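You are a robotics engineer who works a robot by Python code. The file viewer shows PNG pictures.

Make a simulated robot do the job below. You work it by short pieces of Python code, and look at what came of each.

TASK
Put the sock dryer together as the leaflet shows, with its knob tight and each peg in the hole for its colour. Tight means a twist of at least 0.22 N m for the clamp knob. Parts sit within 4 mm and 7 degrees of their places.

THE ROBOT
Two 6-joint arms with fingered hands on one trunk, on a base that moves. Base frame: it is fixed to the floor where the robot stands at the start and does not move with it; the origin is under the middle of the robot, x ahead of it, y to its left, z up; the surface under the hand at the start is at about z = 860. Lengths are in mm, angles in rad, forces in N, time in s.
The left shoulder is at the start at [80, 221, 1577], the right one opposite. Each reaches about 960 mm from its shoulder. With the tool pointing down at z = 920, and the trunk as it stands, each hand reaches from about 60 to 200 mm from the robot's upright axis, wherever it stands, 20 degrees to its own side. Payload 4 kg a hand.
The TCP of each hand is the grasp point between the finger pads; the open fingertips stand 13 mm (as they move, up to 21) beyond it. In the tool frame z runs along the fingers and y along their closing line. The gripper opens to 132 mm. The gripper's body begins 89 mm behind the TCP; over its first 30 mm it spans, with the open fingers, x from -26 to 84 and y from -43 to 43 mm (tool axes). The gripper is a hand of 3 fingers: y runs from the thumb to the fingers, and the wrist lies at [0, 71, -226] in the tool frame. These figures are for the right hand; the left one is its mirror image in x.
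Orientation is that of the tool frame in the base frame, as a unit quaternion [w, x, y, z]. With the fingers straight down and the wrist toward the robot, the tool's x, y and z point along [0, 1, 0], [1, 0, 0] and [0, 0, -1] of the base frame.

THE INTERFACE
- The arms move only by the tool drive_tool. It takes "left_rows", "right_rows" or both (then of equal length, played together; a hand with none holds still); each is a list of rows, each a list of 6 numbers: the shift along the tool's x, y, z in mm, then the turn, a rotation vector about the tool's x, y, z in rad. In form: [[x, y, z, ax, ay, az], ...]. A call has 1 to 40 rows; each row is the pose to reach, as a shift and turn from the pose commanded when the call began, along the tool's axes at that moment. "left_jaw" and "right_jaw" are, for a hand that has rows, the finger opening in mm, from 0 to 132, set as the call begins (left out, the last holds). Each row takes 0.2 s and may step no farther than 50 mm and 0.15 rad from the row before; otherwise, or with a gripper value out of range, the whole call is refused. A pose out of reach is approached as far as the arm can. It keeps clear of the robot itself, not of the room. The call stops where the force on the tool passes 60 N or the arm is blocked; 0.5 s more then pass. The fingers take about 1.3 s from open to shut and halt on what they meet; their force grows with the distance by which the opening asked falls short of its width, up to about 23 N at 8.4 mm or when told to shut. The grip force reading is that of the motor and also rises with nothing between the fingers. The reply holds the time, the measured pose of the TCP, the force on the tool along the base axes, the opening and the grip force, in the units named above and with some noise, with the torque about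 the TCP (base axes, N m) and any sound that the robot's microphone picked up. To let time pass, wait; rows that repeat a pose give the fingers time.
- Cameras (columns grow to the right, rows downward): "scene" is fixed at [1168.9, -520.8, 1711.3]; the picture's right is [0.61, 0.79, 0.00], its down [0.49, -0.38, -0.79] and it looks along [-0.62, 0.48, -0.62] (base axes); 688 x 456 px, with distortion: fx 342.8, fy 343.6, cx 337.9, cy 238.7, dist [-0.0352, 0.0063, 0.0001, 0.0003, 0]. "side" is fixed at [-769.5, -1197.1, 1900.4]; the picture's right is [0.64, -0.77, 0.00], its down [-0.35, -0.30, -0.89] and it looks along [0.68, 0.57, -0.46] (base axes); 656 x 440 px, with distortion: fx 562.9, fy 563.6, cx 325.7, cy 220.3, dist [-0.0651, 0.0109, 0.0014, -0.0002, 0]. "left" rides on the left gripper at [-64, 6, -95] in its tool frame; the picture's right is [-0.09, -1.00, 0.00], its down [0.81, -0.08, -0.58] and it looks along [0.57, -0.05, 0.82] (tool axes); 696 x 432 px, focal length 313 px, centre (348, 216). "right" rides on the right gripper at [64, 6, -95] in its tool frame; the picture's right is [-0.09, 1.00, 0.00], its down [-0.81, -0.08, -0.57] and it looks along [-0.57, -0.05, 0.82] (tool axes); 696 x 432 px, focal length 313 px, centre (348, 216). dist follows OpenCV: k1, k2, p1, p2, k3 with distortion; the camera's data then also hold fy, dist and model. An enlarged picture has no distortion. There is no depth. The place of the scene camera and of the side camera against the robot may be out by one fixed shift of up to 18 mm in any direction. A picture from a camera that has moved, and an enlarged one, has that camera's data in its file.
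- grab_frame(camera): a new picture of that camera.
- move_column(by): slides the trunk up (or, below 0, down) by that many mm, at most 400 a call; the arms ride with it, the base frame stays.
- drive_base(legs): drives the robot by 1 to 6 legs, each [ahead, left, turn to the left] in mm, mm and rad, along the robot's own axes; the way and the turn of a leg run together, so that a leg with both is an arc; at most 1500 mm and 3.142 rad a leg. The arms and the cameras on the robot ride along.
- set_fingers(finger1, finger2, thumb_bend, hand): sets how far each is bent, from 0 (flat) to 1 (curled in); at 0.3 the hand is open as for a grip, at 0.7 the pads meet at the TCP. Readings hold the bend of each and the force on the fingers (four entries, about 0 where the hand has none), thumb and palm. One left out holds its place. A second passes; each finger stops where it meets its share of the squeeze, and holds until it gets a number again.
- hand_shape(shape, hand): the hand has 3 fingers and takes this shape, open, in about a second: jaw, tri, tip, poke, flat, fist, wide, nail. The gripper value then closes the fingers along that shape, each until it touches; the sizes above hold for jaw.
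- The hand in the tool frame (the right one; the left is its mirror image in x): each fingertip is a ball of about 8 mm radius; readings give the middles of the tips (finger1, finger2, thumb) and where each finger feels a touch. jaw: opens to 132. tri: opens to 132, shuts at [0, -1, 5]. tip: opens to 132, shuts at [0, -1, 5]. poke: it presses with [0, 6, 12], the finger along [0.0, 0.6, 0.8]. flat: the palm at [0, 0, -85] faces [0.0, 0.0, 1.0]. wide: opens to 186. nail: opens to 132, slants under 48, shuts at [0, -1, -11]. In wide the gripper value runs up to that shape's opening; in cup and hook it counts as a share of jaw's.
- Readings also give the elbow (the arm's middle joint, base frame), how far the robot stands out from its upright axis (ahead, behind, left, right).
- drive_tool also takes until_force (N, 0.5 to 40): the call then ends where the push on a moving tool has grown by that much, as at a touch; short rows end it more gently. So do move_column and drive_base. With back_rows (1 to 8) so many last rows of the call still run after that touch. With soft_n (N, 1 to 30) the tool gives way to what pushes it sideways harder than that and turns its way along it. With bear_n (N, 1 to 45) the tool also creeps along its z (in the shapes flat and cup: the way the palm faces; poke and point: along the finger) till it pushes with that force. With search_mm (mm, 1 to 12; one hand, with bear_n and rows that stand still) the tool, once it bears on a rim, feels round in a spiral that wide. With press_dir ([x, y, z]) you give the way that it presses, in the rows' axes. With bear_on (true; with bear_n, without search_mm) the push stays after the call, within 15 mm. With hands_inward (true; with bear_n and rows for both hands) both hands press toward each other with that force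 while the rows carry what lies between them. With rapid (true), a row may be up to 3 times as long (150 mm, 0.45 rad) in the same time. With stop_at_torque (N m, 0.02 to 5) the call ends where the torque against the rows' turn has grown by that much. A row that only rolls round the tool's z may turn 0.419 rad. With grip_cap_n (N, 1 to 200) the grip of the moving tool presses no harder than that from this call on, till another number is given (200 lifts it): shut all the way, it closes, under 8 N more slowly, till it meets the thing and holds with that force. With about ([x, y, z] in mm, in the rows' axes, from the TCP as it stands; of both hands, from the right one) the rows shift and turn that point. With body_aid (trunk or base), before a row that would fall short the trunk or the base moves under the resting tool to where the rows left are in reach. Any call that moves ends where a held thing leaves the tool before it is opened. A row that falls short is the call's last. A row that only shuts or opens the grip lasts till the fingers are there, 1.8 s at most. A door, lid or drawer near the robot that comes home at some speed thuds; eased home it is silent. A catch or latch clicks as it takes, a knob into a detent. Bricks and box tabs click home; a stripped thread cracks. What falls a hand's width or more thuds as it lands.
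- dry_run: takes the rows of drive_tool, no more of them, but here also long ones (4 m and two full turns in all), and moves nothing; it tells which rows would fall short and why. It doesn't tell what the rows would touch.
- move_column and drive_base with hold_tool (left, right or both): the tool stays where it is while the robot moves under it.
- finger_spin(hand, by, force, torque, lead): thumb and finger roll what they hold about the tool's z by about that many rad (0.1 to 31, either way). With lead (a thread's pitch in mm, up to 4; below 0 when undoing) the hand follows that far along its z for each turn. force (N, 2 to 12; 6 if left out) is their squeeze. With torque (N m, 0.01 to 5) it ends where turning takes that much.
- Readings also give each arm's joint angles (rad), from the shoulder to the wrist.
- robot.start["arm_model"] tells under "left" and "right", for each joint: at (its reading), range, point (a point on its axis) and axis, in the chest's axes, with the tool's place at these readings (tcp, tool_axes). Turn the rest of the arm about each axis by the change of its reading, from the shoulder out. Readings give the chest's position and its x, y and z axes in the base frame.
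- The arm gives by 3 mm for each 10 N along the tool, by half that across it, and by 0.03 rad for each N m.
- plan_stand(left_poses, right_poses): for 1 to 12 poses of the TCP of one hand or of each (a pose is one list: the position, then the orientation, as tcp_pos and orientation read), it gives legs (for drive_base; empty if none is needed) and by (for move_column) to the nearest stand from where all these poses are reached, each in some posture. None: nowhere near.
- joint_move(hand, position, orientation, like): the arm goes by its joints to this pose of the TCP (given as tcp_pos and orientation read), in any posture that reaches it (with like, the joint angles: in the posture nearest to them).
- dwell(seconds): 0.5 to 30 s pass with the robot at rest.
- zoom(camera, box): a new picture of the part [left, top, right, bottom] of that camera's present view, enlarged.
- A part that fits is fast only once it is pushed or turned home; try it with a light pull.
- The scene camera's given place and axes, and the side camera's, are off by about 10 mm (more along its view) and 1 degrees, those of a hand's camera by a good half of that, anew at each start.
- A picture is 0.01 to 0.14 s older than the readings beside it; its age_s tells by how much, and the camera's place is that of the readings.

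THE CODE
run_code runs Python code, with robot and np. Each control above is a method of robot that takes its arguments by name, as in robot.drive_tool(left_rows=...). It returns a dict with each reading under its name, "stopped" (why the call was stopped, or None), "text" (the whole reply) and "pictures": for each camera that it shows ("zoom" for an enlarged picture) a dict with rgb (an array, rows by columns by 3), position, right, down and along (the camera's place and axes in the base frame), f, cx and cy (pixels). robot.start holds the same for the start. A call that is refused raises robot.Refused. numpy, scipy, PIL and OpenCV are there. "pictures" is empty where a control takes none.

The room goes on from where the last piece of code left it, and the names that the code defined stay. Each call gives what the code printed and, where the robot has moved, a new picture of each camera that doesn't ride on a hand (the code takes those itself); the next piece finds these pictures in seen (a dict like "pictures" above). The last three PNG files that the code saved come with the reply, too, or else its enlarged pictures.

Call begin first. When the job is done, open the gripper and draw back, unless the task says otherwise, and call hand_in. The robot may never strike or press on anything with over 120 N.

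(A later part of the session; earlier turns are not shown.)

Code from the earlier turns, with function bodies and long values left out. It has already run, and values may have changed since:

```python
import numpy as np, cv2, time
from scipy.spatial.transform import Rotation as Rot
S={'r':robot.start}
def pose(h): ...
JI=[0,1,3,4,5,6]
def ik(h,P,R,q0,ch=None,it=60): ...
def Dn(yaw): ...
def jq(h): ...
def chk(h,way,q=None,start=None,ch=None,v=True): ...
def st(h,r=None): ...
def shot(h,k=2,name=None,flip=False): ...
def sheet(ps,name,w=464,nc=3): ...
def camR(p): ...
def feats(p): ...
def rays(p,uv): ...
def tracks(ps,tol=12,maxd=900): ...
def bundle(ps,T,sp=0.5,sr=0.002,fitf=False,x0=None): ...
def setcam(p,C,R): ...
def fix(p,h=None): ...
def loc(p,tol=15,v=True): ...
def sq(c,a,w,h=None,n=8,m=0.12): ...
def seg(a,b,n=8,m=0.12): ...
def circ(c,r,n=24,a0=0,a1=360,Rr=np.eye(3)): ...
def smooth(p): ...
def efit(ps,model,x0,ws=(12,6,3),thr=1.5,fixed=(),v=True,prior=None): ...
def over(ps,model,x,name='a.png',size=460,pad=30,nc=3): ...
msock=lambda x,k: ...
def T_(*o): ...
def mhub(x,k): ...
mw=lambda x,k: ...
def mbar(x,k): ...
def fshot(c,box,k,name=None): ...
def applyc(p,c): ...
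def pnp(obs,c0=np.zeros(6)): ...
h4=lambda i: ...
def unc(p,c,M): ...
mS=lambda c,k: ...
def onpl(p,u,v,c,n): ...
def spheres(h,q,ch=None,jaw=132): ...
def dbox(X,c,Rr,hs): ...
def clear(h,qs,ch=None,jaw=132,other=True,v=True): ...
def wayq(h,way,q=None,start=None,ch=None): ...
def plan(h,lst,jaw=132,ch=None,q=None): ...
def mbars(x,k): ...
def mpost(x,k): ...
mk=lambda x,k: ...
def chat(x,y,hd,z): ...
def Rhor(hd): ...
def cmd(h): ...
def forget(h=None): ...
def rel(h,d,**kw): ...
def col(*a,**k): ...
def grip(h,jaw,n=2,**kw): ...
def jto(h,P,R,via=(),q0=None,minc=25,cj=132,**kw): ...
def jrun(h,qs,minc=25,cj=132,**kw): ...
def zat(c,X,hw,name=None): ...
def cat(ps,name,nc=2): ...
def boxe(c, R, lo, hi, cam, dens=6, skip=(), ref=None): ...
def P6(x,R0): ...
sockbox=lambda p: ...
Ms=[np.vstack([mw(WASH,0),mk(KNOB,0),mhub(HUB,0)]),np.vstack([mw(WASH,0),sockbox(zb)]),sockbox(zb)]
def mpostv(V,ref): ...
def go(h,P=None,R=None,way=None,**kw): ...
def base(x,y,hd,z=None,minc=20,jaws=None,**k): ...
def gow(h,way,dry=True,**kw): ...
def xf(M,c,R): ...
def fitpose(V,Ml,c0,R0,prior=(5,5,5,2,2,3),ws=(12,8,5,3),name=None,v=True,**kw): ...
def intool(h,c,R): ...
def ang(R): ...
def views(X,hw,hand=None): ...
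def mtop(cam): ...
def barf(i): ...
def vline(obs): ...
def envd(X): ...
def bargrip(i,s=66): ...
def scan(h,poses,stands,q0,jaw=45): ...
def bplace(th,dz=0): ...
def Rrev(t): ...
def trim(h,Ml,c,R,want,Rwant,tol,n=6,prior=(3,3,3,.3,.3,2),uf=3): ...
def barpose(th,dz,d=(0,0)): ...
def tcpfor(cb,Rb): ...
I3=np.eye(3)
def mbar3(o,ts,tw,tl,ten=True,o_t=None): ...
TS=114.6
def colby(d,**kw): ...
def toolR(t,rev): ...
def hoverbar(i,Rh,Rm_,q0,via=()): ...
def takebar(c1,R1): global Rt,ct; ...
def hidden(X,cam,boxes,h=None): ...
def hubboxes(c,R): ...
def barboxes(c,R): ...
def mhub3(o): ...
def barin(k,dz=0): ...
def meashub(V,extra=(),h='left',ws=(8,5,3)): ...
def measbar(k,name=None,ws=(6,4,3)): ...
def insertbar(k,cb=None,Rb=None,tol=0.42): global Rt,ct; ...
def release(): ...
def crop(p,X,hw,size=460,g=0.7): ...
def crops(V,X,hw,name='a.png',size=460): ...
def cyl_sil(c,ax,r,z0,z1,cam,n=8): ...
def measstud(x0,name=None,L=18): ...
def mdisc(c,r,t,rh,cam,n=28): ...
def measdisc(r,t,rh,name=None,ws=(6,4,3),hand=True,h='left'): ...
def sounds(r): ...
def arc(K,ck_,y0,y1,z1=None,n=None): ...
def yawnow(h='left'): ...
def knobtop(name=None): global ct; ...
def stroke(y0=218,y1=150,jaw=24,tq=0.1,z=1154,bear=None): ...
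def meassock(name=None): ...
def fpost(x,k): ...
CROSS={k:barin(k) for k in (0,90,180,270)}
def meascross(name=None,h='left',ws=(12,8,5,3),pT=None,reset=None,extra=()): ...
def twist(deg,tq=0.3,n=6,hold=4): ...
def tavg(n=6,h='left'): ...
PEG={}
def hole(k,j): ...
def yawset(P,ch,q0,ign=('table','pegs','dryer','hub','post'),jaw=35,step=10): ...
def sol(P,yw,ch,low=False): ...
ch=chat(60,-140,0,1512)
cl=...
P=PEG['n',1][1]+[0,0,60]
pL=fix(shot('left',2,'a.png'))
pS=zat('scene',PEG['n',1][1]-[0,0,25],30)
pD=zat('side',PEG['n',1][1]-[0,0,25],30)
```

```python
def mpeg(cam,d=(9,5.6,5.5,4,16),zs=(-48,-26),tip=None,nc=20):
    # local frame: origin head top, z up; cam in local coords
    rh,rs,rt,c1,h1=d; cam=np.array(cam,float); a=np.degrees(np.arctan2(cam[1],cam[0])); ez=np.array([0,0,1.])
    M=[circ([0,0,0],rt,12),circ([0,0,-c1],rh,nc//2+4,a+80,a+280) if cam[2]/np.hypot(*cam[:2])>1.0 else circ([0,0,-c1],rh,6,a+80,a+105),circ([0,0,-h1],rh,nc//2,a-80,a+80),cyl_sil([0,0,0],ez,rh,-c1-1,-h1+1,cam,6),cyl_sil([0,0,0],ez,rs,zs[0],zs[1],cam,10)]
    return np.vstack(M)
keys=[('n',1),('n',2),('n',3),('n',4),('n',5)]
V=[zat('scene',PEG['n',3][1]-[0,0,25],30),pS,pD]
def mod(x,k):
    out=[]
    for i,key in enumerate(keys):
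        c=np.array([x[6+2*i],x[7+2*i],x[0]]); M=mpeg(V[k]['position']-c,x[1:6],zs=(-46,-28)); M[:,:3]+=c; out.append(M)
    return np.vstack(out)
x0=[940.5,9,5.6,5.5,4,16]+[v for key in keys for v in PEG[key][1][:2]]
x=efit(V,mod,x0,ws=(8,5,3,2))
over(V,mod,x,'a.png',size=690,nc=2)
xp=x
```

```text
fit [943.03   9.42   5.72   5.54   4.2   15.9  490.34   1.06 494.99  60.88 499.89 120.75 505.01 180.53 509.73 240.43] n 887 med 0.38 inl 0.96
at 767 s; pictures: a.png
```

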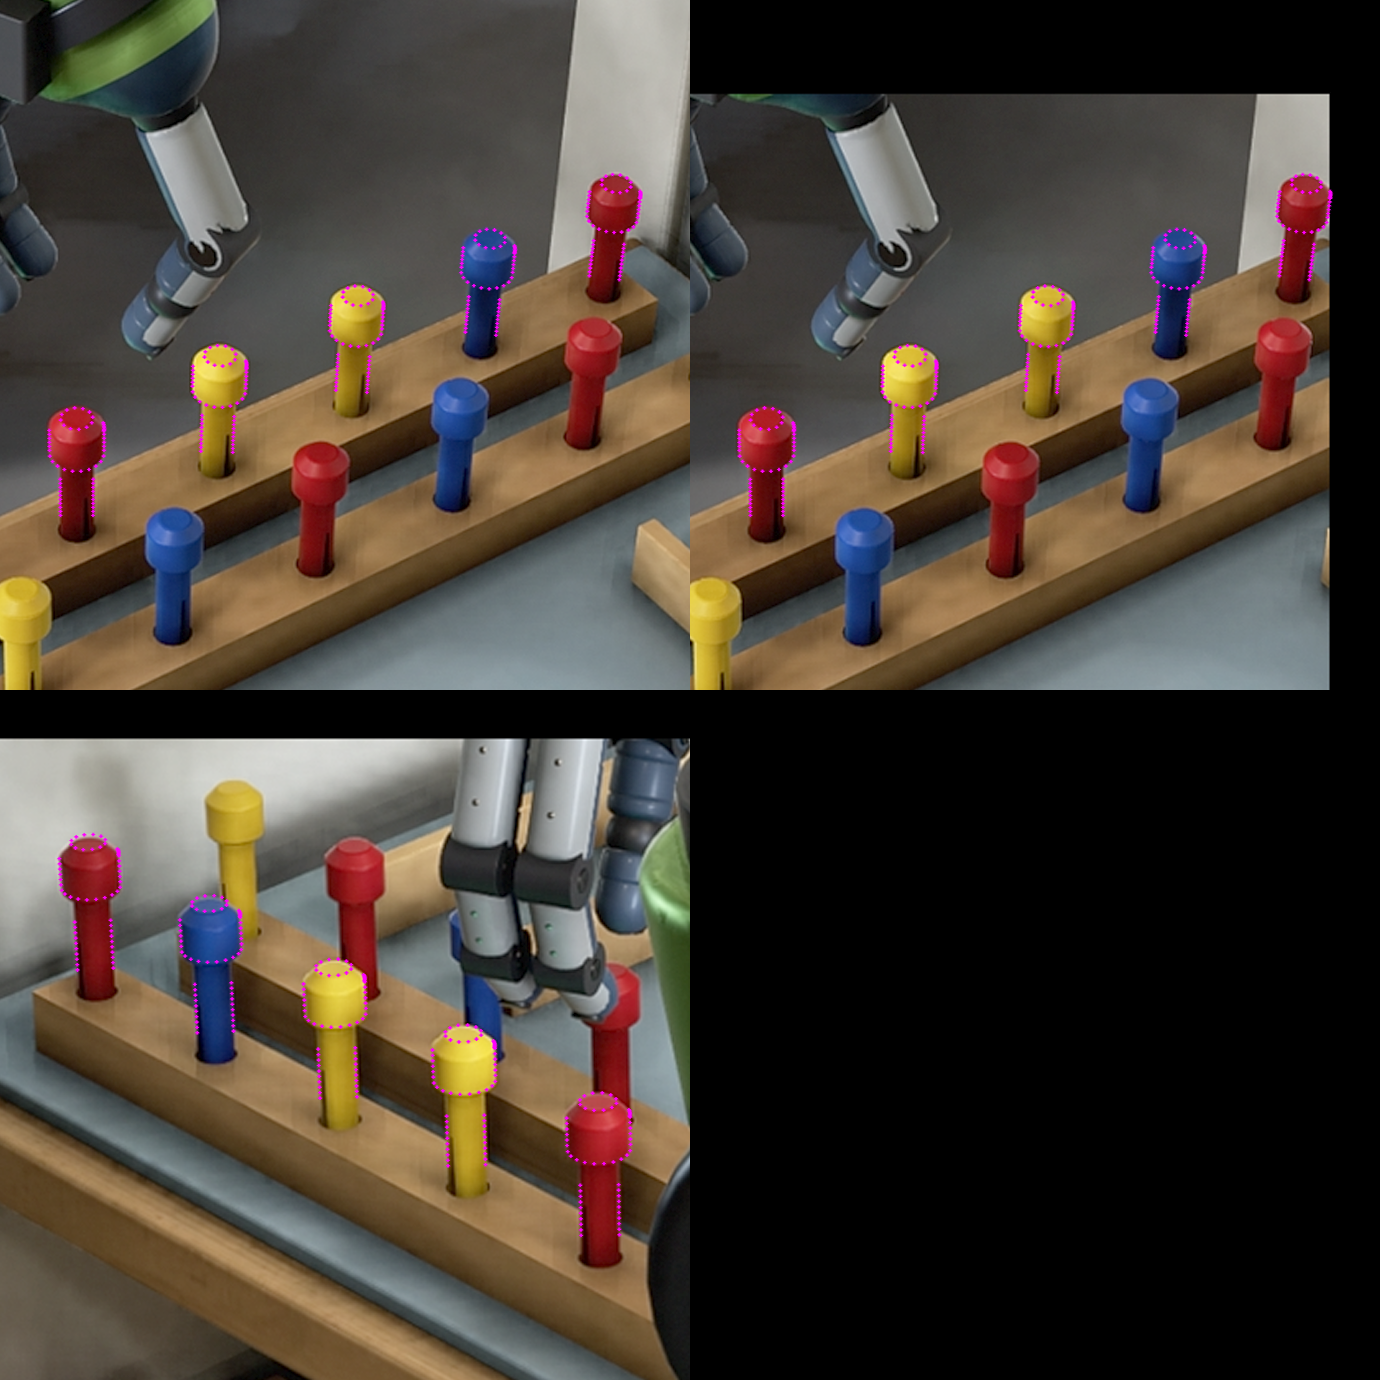

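```python
PD=(9.45,5.72,5.5,4.1,16.)
u=np.array([0.081,0.9967,0]); n_=np.array([0.9967,-0.081,0])
for i in range(6):
    PEG['n',i][1]=np.array([490.2,1.06,942.8])+60*(i-1)*u
    PEG['f',i][1]=PEG['n',i][1]+60*n_
def pegfit(key,p,name=None,ws=(14,8,5,3)):
    c0=PEG[key][1]; M=mpeg(p['position']-c0,PD,zs=(-50,-38)); M=M[~hidden(M[:,:3]+c0,p['position'],[(c0,I3,[-7,-7,-16],[7,7,-1])],'left')|(M[:,2]>-17)&~hidden(M[:,:3]+c0,p['position'],[],'left')]
    c,R=fitpose([p],[M],c0,I3,prior=(4,4,.1,.3,.3,.1),ws=ws,v=False,name=name); return c,R
for key in [('n',1),('n',2),('f',2),('f',0)]:
    c,R=pegfit(key,pL,'a.png' if key==('n',1) else None); print(key,c,c-PEG[key][1],ang(R))
def aimpeg(key,tol=0.7,n=4):
    for it in range(n+1):
        p=fix(shot('left',2)); c,R=pegfit(key,p,'a.png'); P,Rm=pose('left'); t=Rm.T@(c-P); e=Rm@np.array([t[0],t[1]-2.0,0]); e[2]=0
        print('  peg in tool',t,'e',e)
        if np.abs(e).max()<tol or it==n: break
        go('left',cmd('left')[0]+e*0.8,cmd('left')[1],v=False,hold=1)
    return t
t=aimpeg(('n',1))
```

```text
('n', 1) [490.97   0.02 942.79] [ 0.77 -1.04 -0.01] [0.75 0.01 0.  ]
('n', 2) [495.59  60.55 942.83] [ 0.53 -0.32  0.03] [ 0.11  0.13 -0.  ]
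('f', 2) [556.16  55.81 942.79] [ 1.3  -0.2  -0.01] [0.04 0.08 0.  ]
('f', 0) [546.34 -65.28 942.79] [ 1.2  -1.68 -0.01] [ 0.02 -0.52 -0.  ]
  peg in tool [ 2.06  0.82 56.11] e [ 1.81 -1.53  0.  ]
  peg in tool [ 1.4   0.8  57.01] e [ 1.6 -0.9  0. ]
  peg in tool [-2.78  2.46 56.8 ] e [-1.39  2.46  0.  ]
  peg in tool [ 0.89  1.17 57.01] e [ 1.09 -0.55  0.  ]
  peg in tool [-0.29  1.84 57.11] e [0.05 0.33 0.  ]
at 770 s; pictures: scene, side, a.png
```

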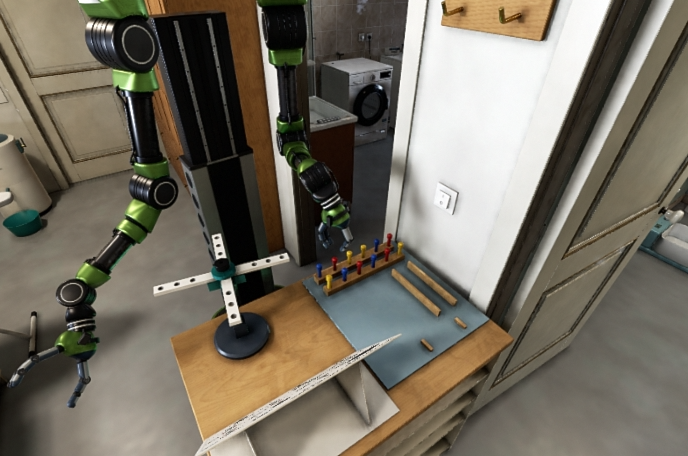

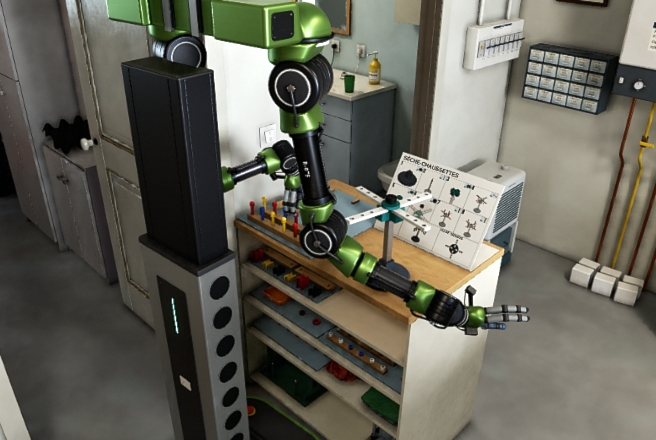

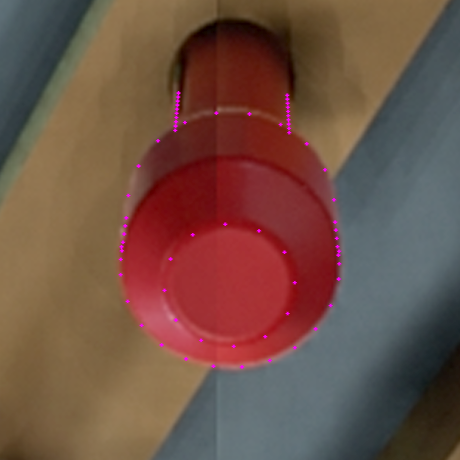

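```python
def hz(t,w=116,h='left'):
    # zoom of hand camera centred on tool-frame point t
    c=np.array([-64,6,-95.]); rt=np.array([-0.09,-1,0]); dn=np.array([0.81,-0.08,-0.58]); al=np.array([0.57,-0.05,0.82]); d=np.array(t,float)-c
    uu=348+313*(d@rt)/(d@al); vv=216+313*(d@dn)/(d@al); hh=w*432/696
    l=min(max(uu-w,0),696-2*w); tp=min(max(vv-hh,0),432-2*hh)
    p=dict(robot.zoom(camera=h,box=[int(l),int(tp),int(l)+2*w,int(tp)+int(round(2*hh))])['pictures']['zoom']); p['hand']=h; p['tcp']=pose(h); return fix(p)
r=colby(-(t[2]+3.5),until_force=3)
p=hz([0,2,20],116); c,R=pegfit(('n',1),p,'a.png'); print(intool('left',c,R)[0])
r=grip('left',11,5); print(r['left_wrist_force'],r['left_ft_torque'],r.get('left_touch'))
p2=hz([0,2,20],116)
cat([p,p2,zat('scene',c-[0,0,20],30),zat('side',c-[0,0,20],30)],'b.png')
```

```text
colby -60.60833766363929 dTCP [  1.    0.4 -60.3] F [-0.6, 0.1, -0.1] [0.02, 0.01, -0.02] None
[ 1.11  3.57 -3.85]
left P [493.8   2.2 939.1] z [0.002, -0.004, -1.0] y [-0.94, -0.341, -0.001] F [1.5, -0.8, 0.0] T [0.01, 0.01, -0.01] open 13.2 gf 5.9 stop None
  tips [[-12.1, 14.1, 4.2], [12.0, 14.2, 4.0], [-0.1, -12.9, 2.8]] [2.7, 2.0, 0.0, 0.0, 3.4, 0.0]
[1.5, -0.8, 0.0] [0.01, 0.01, -0.01] [[-7.4, 8.4, 4.6], [7.7, 9.8, 5.3], [1.4, -5.9, 2.8]]
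at 778 s; pictures: scene, side, a.png, b.png
```

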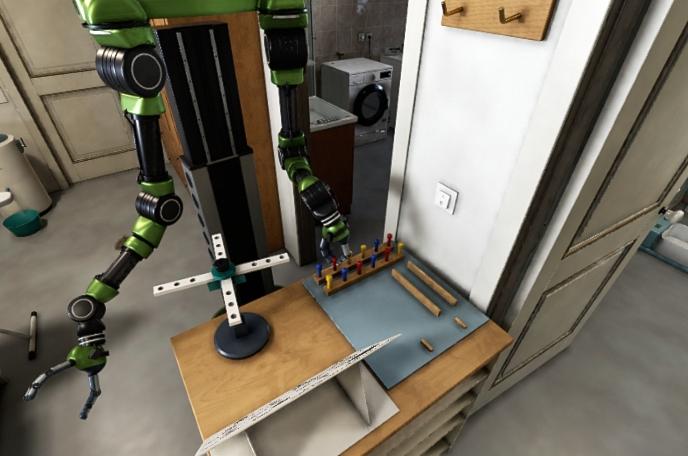

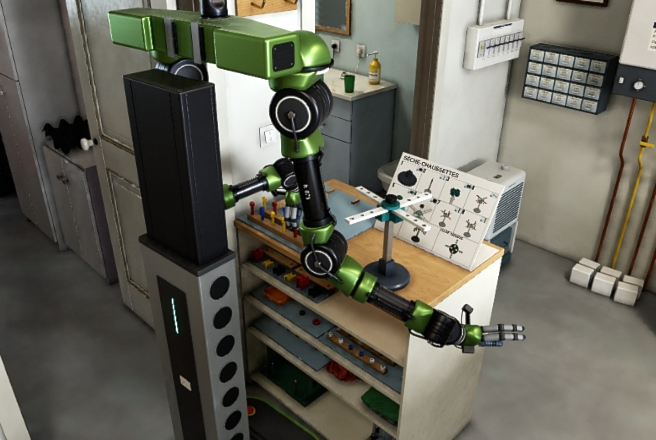

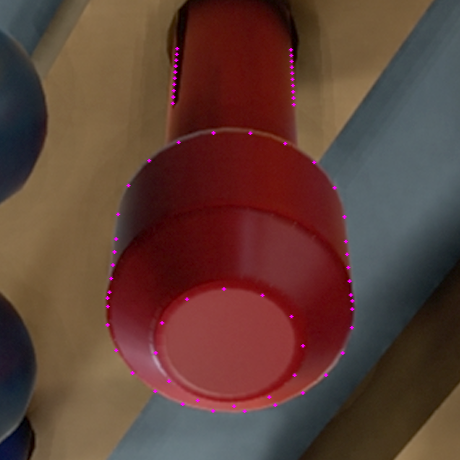

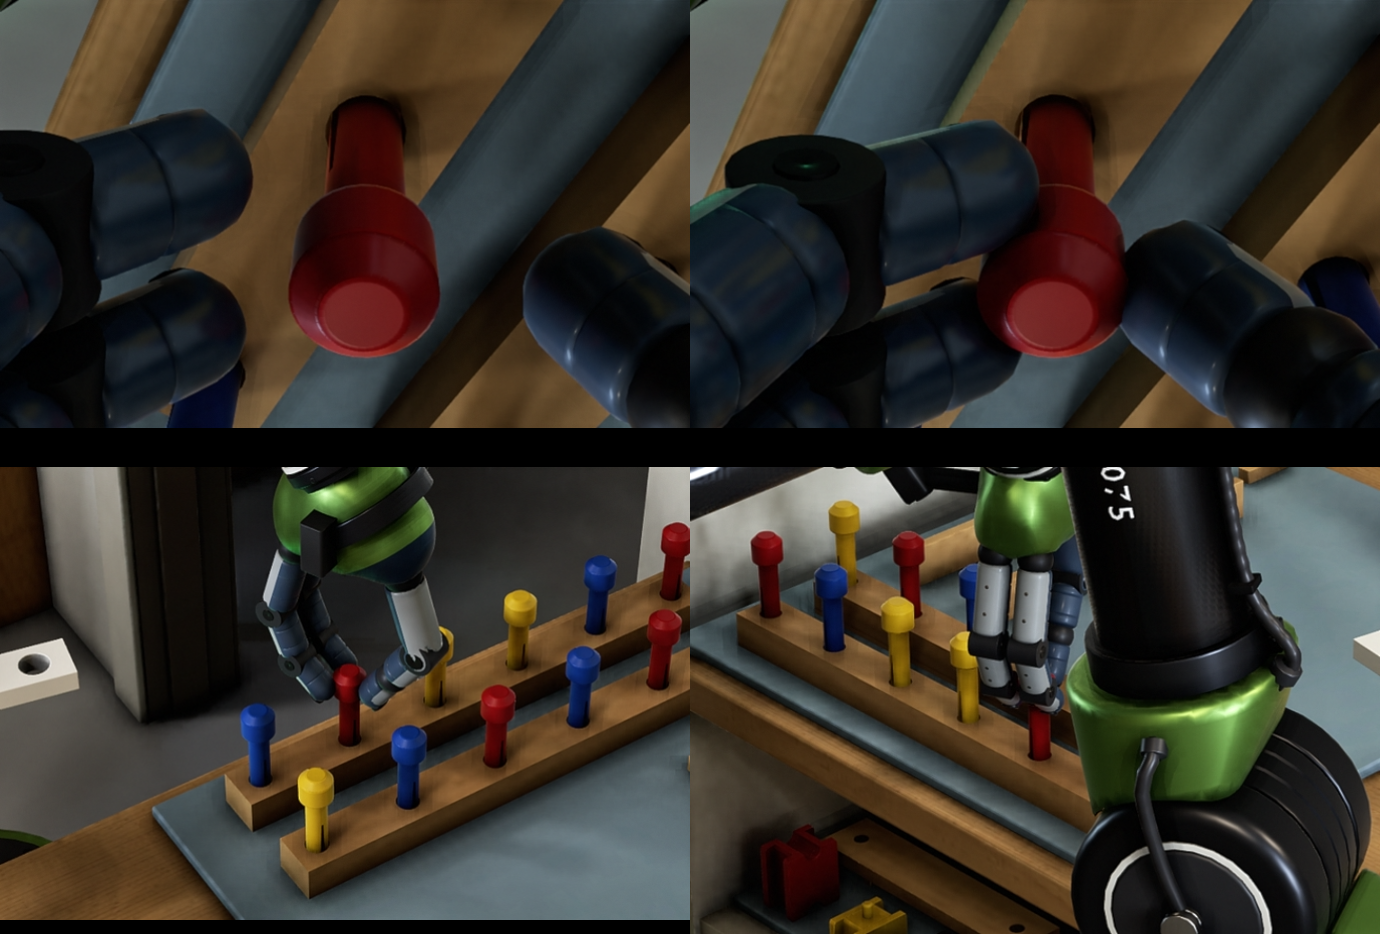

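```python
r=grip('left',7.5,4); print(r['left_wrist_force'],r['left_ft_torque'],r.get('left_touch'))
r=colby(60,until_force=6)
P,Rm=pose('left'); c=P+Rm@[0,3,-3.8]
p2=hz([0,2,30],116)
V=[zat('scene',c-[0,0,40],30),zat('side',c-[0,0,40],30),p2]
cat(V,'b.png'); print(S['r']['left_finger forces'],S['r']['left_fingertips'])
```

```text
left P [493.9   2.3 939. ] z [0.0, -0.003, -1.0] y [-0.94, -0.341, 0.0] F [-0.6, -1.1, -0.6] T [0.01, 0.0, 0.01] open 12.5 gf 13.0 stop None
  tips [[-12.6, 12.7, 4.9], [11.9, 13.7, 5.3], [-0.4, -11.9, 3.6]] [7.0, 6.0, 0.0, 0.1, 11.7, 0.1]
[-0.6, -1.1, -0.6] [0.01, 0.0, 0.01] [[-6.3, 9.9, 5.2], [7.3, 9.9, 3.9], [0.9, -6.1, 3.9]]
colby 60 dTCP [ 0.  -1.2 59.1] F [-0.1, 0.1, -0.2] [-0.03, 0.0, 0.0] None
[7.1, 6.1, 0.0, 0.0, 11.7, 0.0] [[-12.6, 12.7, 4.9], [11.9, 13.7, 5.3], [-0.4, -11.9, 3.6]]
at 783 s; pictures: scene, side, b.png
```

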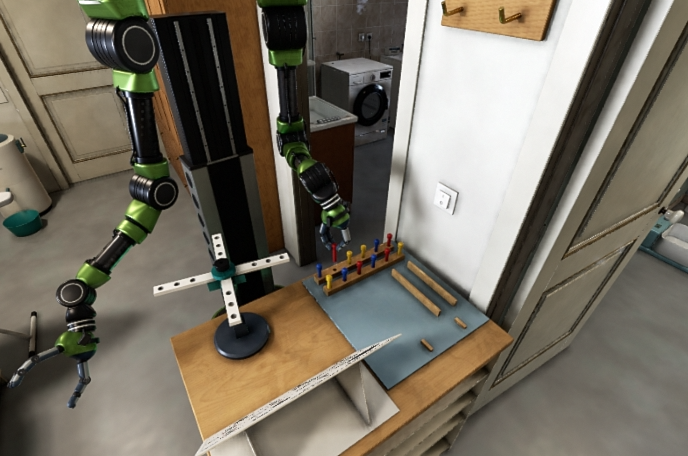

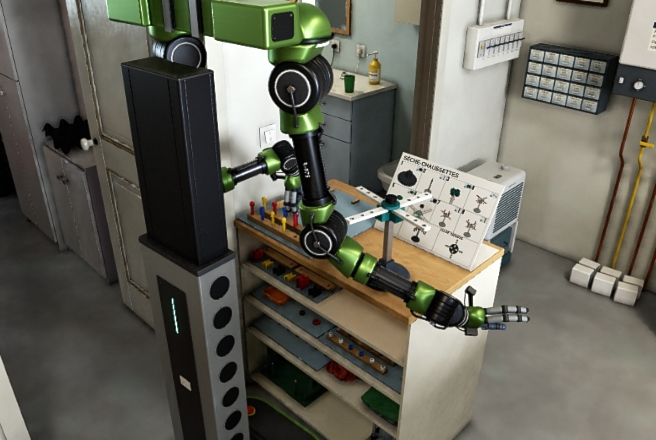

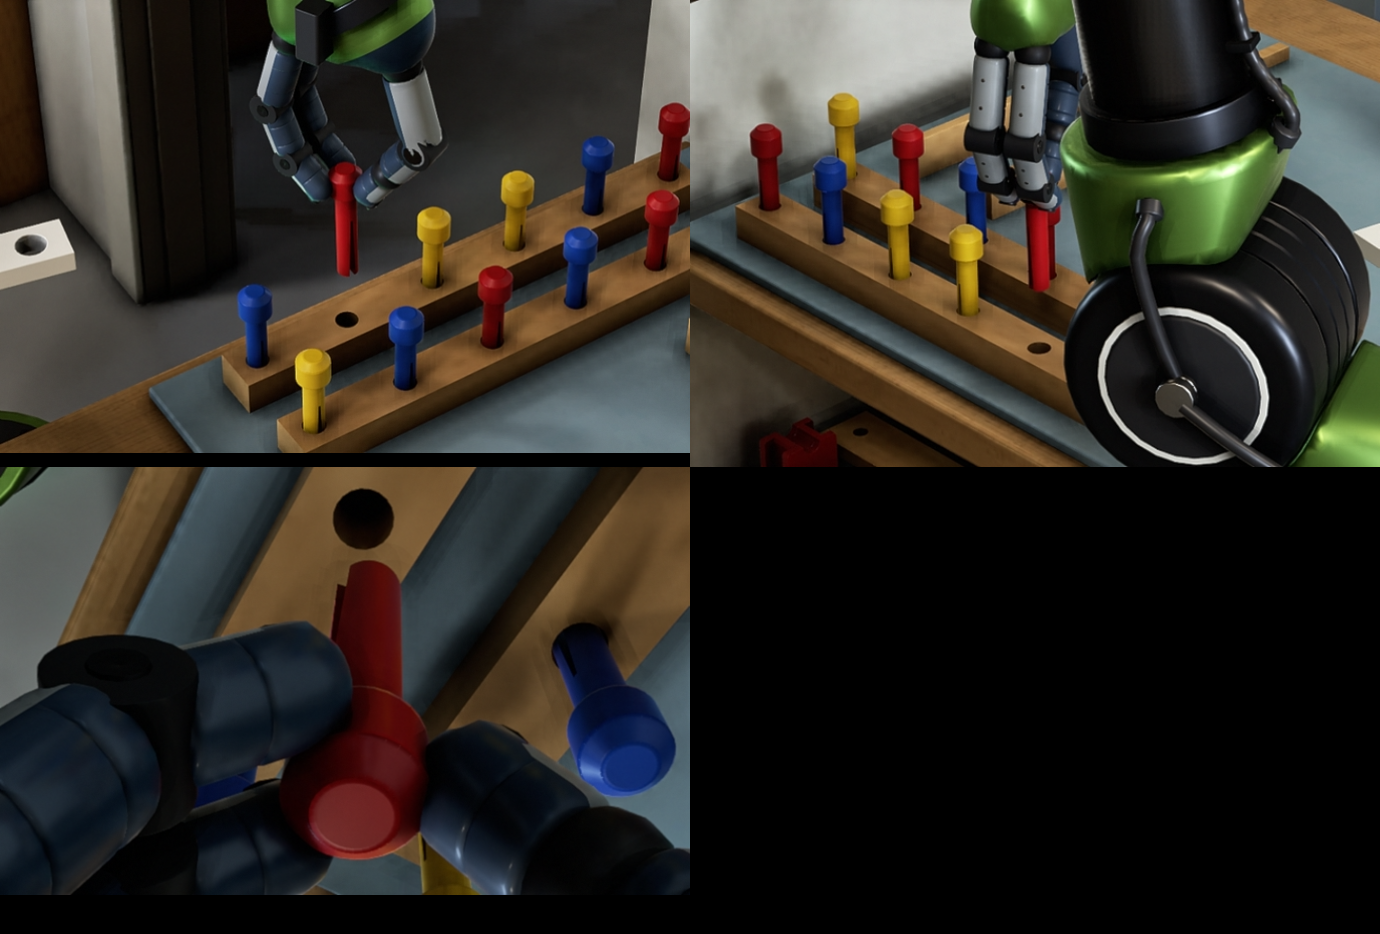

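```python
def mpeg2(cam,L=75.,rs=5.72,rtip=None,hand=False):
    cam=np.array(cam,float); a=np.degrees(np.arctan2(cam[1],cam[0])); ez=np.array([0,0,1.])
    M=mpeg(cam,(PD[0],rs)+PD[2:],zs=(-L+2,-42 if hand else -26))
    return np.vstack([M,cyl_sil([0,0,0],ez,rs,-L+3,-L+22,cam,8),circ([0,0,-L],rtip or rs,14,a-70,a+70)])
hp=hole(90,2); print(hp)
R=Dn(180); Pt=hp+[0,0,75+12-3.8]-R@[0,3,0]
way=[(np.array([520,-60,1150.]),Dn(190)),(np.array([560,-150,1235.]),R),(np.r_[Pt[:2],1235],R),(Pt,R)]
chk('left',way)
go('left',way=way,hold=1); print(S['r']['left_finger forces'],S['r']['chest position'])
P,Rm=pose('left'); c=P+Rm@[0,3,-3.8]
V=[zat('scene',c-[0,0,50],30),zat('side',c-[0,0,50],30),hz([0,2,35],116)]
cat(V,'b.png')
```

```text
[ 542.67 -295.3  1122.98]
chk left 14 rows; margin 0.22 err 0.000 jump 0.09 [-0.83  0.49  1.72 -0.5  -1.69 -2.5 ]
left P [ 542.9 -297.1 1206.3] z [-0.003, 0.0, -1.0] y [-1.0, 0.0, 0.003] F [0.0, 0.6, 0.5] T [0.01, 0.0, 0.02] open 12.6 gf 13.2 stop None
[6.7, 6.8, 0.1, 0.0, 11.3, 0.1] [59.2, -140.9, 1574.5]
at 788 s; pictures: scene, side, b.png
```

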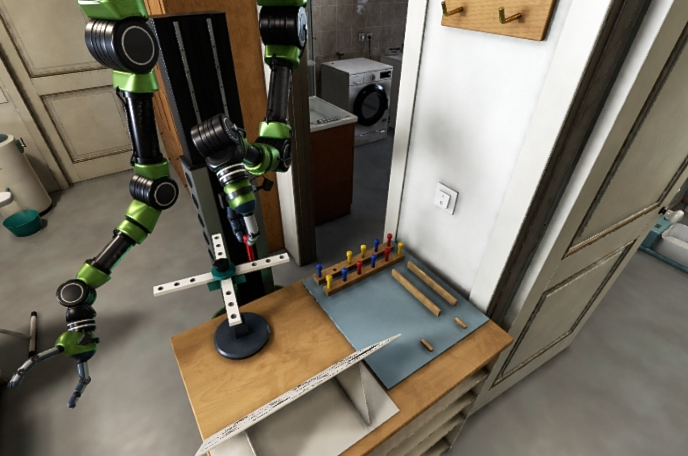

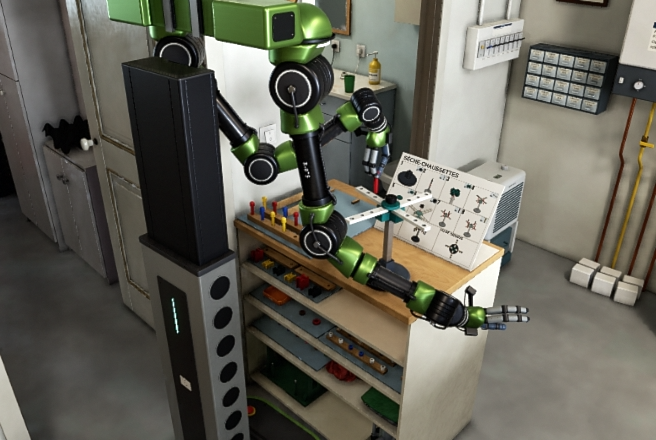

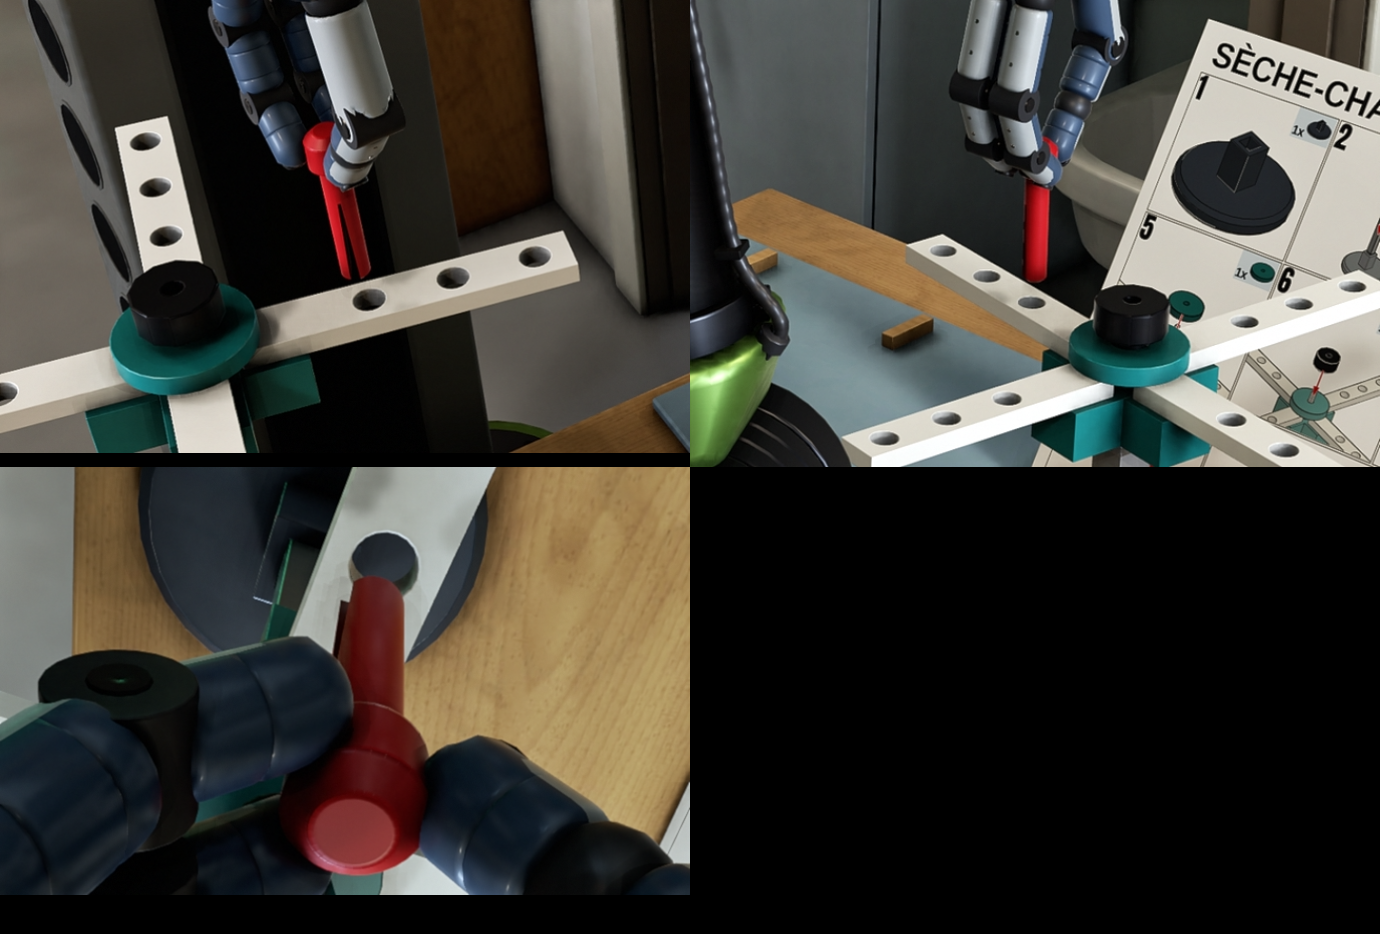

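```python
print(TS)
def hidcyl(X,cam,c,ax,r,z0,z1):
    # is segment X->cam blocked by the cylinder (shrunk slightly)?
    cam=np.array(cam); d=cam-X; L=np.linalg.norm(d,axis=1); d=d/L[:,None]; hid=np.zeros(len(X),bool)
    for s in np.r_[np.arange(1.5,30,1.0),np.arange(30,260,2.0)]:
        Q=X+d*s-c; z=Q@ax; rr=np.linalg.norm(Q-z[:,None]*ax,axis=1); hid|=(z>z0)&(z<z1)&(rr<r)&(s<L)
    return hid
P,Rm=pose('left'); c0=P+Rm@[0,3,-3.8]
def modp(x,k):
    c,R=P6(list(x[:5])+[0],I3); return xf(Ms[k](x),c,R)
Ms=[]
for k,p in enumerate(V[:2]):
    cam=p['position']-c0; M=mpeg2(cam); keep=~hidden(M[:,:3]+c0,p['position'],[],'left')
    Ms.append(lambda x,cam=cam,keep=keep: mpeg2(cam,x[5],x[6],x[7])[keep])
x=efit(V[:2],modp,[*c0,0,0,75,5.72,5.2],ws=(14,8,5,3),prior=(4,4,2,3,3,5,1,1)); over(V[:2],modp,x,'a.png',size=690)
print(x[:3]-c0)
```

```text
114.6
fit [ 538.49 -297.77 1213.09    0.31   -1.25   75.96    6.16    6.41] n 116 med 0.31 inl 0.88
[-1.43 -0.67  2.98]
at 788 s; pictures: a.png
```

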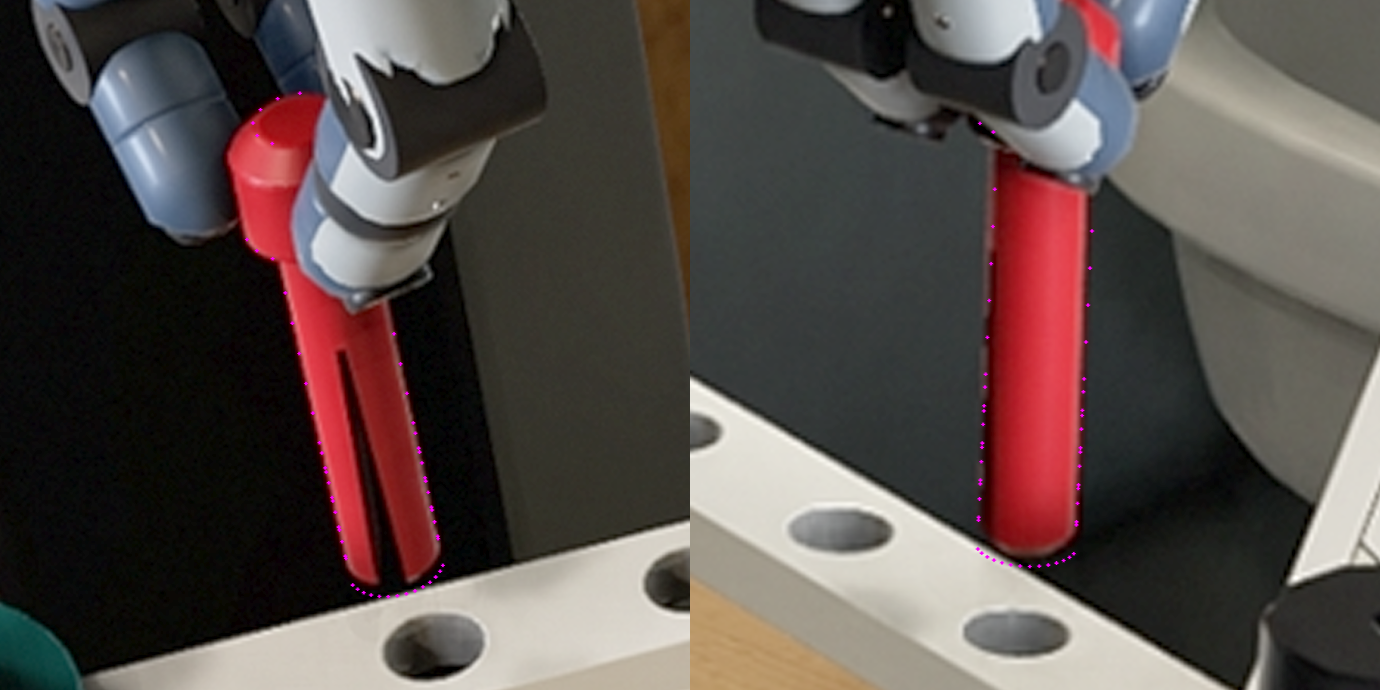

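```python
x1=efit(V[:2],modp,[*x[:5],73.5,6,5.6],ws=(3,2,2),prior=(4,4,2,3,3,2,1,.3)); 
PL=x1[5]
FILL={}   # (k,j)->colour
def others(skip=None):
    return [hole(*kj) for kj in FILL if kj!=skip]
def dryc(): return np.mean([CROSS[k][0] for k in CROSS],0)
def hidall(X,cam,peg=None,h='left',skip=None):
    ez=np.array([0,0,1.]); C=dryc()
    hid=hidden(X,cam,[],h)|hidcyl(X,cam,C,ez,26.5,0,11)|hidcyl(X,cam,C,ez,16.5,0,33)
    for o in others(skip): hid|=hidcyl(X,cam,o,ez,10.2,-0.5,17)
    if peg is not None:
        c,R=peg; hid|=hidcyl(X,cam,c,R[:,2],10.2,-17,0.5)|hidcyl(X,cam,c,R[:,2],6.8,-PL-1,-16)
    return hid
PG={'t':np.array([0,3,-3.8]),'R':None,'off':np.zeros(3)}
def measpeg(k,j,name=None,ws=(10,6,4,3),wsb=(10,6,4,3),use=(0,1,2),V=None,v=True):
    P,Rm=pose('left'); c0=P+Rm@PG['t']+PG['off']; R0=Rm@PG['R']
    cb,Rb=CROSS[k]; hp=hole(k,j)
    V=V or [zat('scene',hp+[0,0,35],30),zat('side',hp+[0,0,35],30),hz([0,2,35],116)]
    V=[V[i] for i in use]
    def vis(p,c0,R0,cb,Rb,o):
        cam=p['position']+o; ish=p['hand']=='left'
        M=mpeg2(R0.T@(cam-c0),PL,5.95,5.6,ish); X=xf(M,c0,R0)[:,:3]
        hid=hidden(X-PG['off'],cam-PG['off'],[],'left')|((M[:,2]<-17)&hidcyl(X,cam,c0,R0[:,2],10,-16.5,-2))
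        if not ish: hid|=hidall(X,cam,None,None)|hidden(X,cam,[barboxes(*CROSS[kk])[0] for kk in CROSS])
        else: hid|=hidden(X,cam,[barboxes(cb,Rb)[0]])
        hid|=(X[:,2]<hp[2]+0.5)
        B=mbar3(Rb.T@(cam-cb),TS,12,22,ten=False); B=np.vstack([B,circ([36*j,0,0],6.4,24)]); B=B[(B[:,0]<100)]
        X=xf(B,cb,Rb)[:,:3]; hb=hidall(X,cam,(c0,R0),'left')|hidden(X,cam,[barboxes(cb,Rb)[0]])
        return M[~hid],B[~hb]
    # separate coarse fits
    o=np.zeros(3); fx=[p for p in V if p['hand']!='left']; hd=[p for p in V if p['hand']=='left']
    MB=[vis(p,c0,R0,cb,Rb,o) for p in fx]
    c1,R1=fitpose(fx,[m[0][m[0][:,2]>-PL+0.5] for m in MB],c0,R0,prior=(3,3,1.5,2,2,.01),ws=ws,v=False)
    cb1,Rb1=fitpose(fx,[m[1] for m in MB],cb,Rb,prior=(3,3,1,.3,.3,1),ws=wsb,v=False)
    o=c1-(P+Rm@PG['t'])
    if hd:
        M,B=vis(hd[0],c1,R1,cb1,Rb1,o)
        o=o-efit(hd,lambda x,_: np.vstack([xf(M,c1+x-o,R1),xf(B,cb1+x-o,Rb1)]),[0,0,0],ws=(20,12,6),prior=(2,2,2),v=False)
    MB=[vis(p,c1,R1,cb1,Rb1,o*(p['hand']=='left')) for p in V]
    def mod(x,i):
        d=-x[11:14]*(V[i]['hand']=='left'); c,R=P6(list(x[:5])+[0],R1); c2,R2=P6(x[5:11],Rb1)
        return np.vstack([xf(MB[i][0],c+d,R),xf(MB[i][1],c2+d,R2)])
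    x=efit(V,mod,[*c1,0,0,*cb1,0,0,0,*o],ws=(4,3,2),prior=(2,2,2,2,2,2,2,1,.3,.3,1,2,2,2),v=False)
    c,R=P6(list(x[:5])+[0],R1); CROSS[k]=P6(x[5:11],Rb1); hp=hole(k,j)
    PG['off']=x[11:14]; PG['t']=Rm.T@(c-PG['off']-P); PG['R']=Rm.T@R
    tip=c-R[:,2]*PL; e=tip-hp; ef=c1-R1[:,2]*PL-(cb1+Rb1@[36*j,0,0]); tl=np.degrees(R[:2,2])
    if v: print('  tip-hole',e,'(fixed only',ef,') lean',tl,'t',PG['t'],'off',PG['off'])
    if name: over(V,mod,x,name,size=690,nc=2,pad=5)
    return e,R
PG['R']=Rm.T@P6(list(x1[:5])+[0],I3)[1]; PG['off']=x1[:3]-c0
e,Rp=measpeg(90,2,'a.png',V=V)
```

```text
fit [ 538.59 -297.82 1213.13    0.41   -1.01   74.94    6.18    5.68] n 116 med 0.24 inl 0.95
  tip-hole [-2.32 -2.33 15.52] (fixed only [-2.65 -2.12 15.1 ] ) lean [-2.02 -0.21] t [ 1.2   5.43 -5.45] off [0.14 0.55 1.46]
at 788 s; pictures: a.png
```

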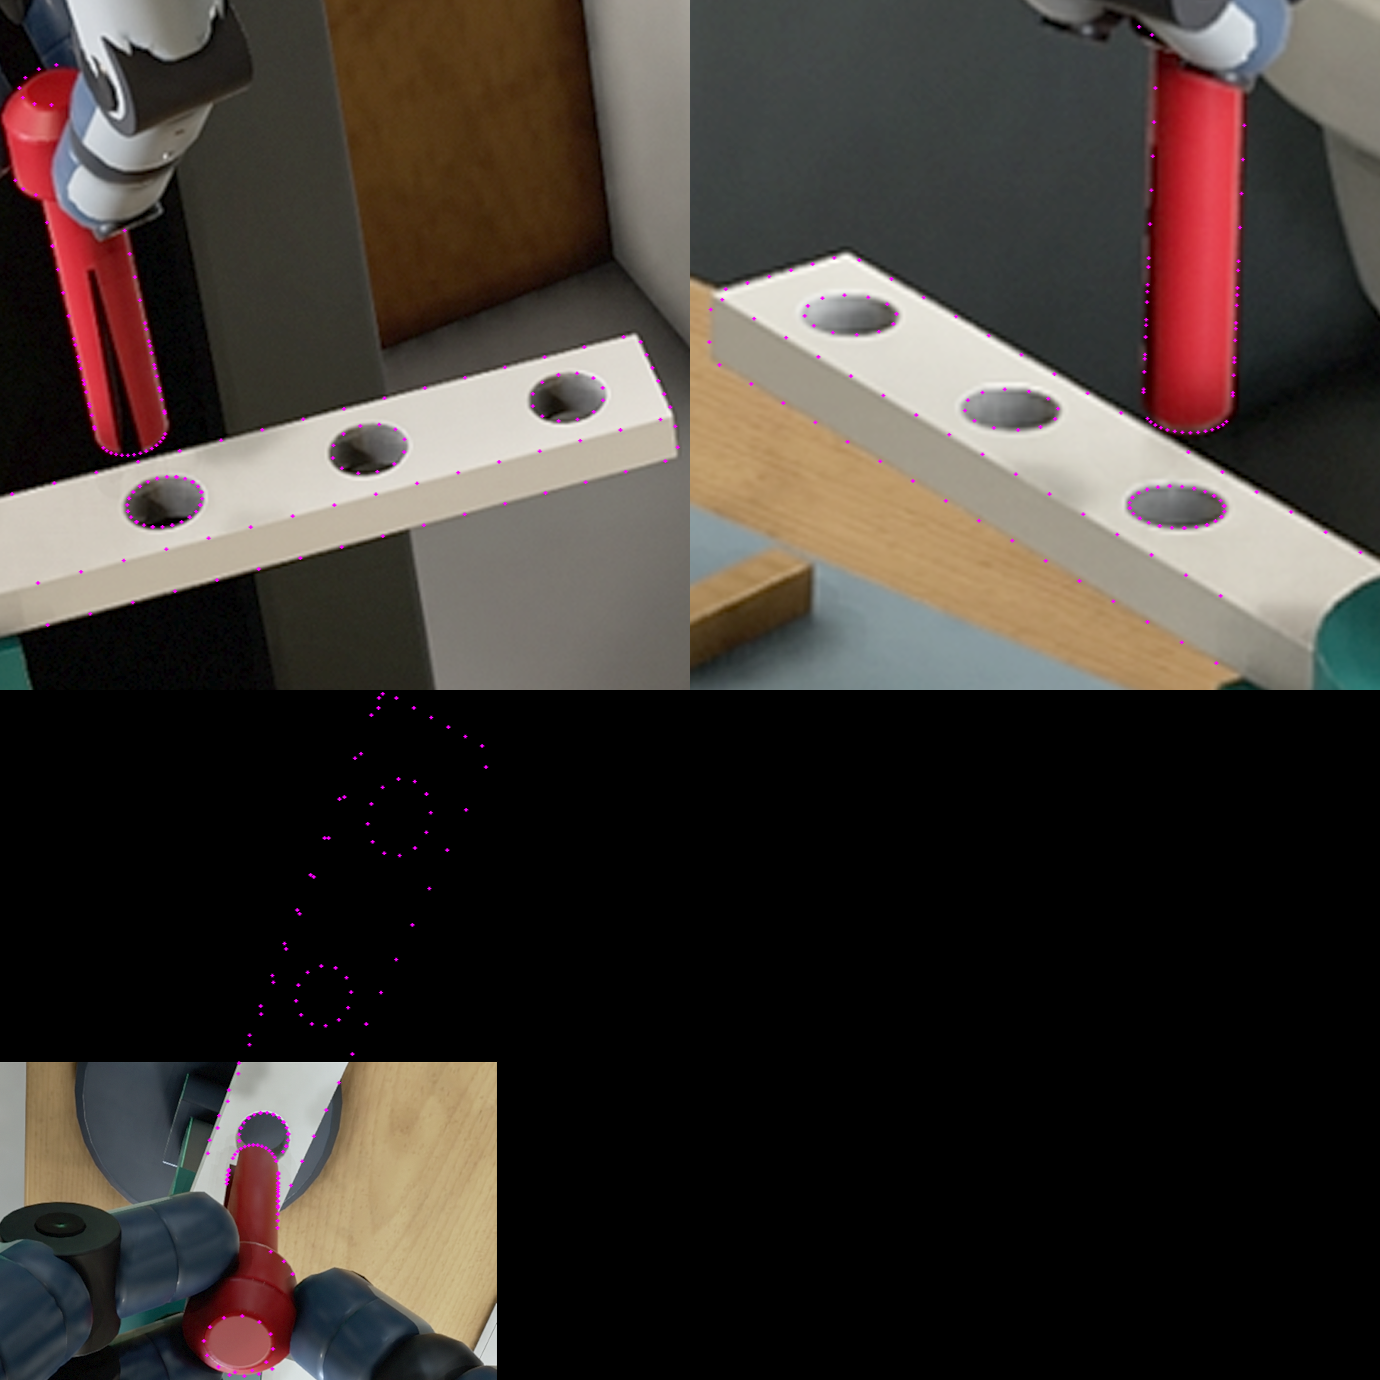

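```python
def trimpeg(k,j,h=9,tol=0.5,n=12,name='a.png',first=None,use=(0,1,2)):
    for it in range(n+1):
        e,Rp=first if (it==0 and first is not None) else measpeg(k,j,name,use=use)
        lean=np.degrees(np.hypot(*Rp[:2,2]))
        if (np.hypot(*e[:2])<tol and lean<1.6 and abs(e[2]-h)<4) or it==n: break
        Pc,Rc=cmd('left'); Pm,Rm=pose('left')
        rv=np.cross(Rp[:,2],[0,0,1.])*(0.8 if lean>0.9 else 0); dR=Rot.from_rotvec(rv).as_matrix()
        tip=Pc+Rc@(PG['t']-PG['R'][:,2]*PL)
        g=0.85 if np.hypot(*e[:2])>2.2 else 0.5
        d=np.r_[-g*e[:2],(h-e[2])*0.8 if abs(e[2]-h)>2 else 0]
        r=go('left',tip+d+dR@(Pc-tip),dR@Rc,step=4,astep=0.03,hold=1,v=False,until_force=2.5,touch=True)
        if r['stopped']: print('STOP',r['stopped']); return None
    return e if np.hypot(*e[:2])<tol else None
e=trimpeg(90,2,first=(e,Rp)); print(e)
```

```text
tip-hole [ 0.49  0.8  10.09] (fixed only [0.37 1.01 9.08] ) lean [-0.27 -0.07] t [ 0.41  4.52 -6.59] off [-1.3   0.68  0.59]
  tip-hole [ 1.39  0.82 10.1 ] (fixed only [1.   0.84 8.74] ) lean [-0.58 -0.25] t [ 1.18  3.28 -5.68] off [-2.06  0.53  2.14]
  tip-hole [ 0.67  1.15 10.51] (fixed only [0.78 1.28 8.8 ] ) lean [-0.85 -0.02] t [-0.    3.14 -4.74] off [-2.11  0.33  2.5 ]
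  tip-hole [-0.02  0.06  9.84] (fixed only [0.11 0.36 8.5 ] ) lean [-0.55 -0.03] t [-1.22  2.43 -5.5 ] off [-1.49  0.11  2.28]
[-0.02  0.06  9.84]
at 790 s; pictures: scene, side, a.png
```

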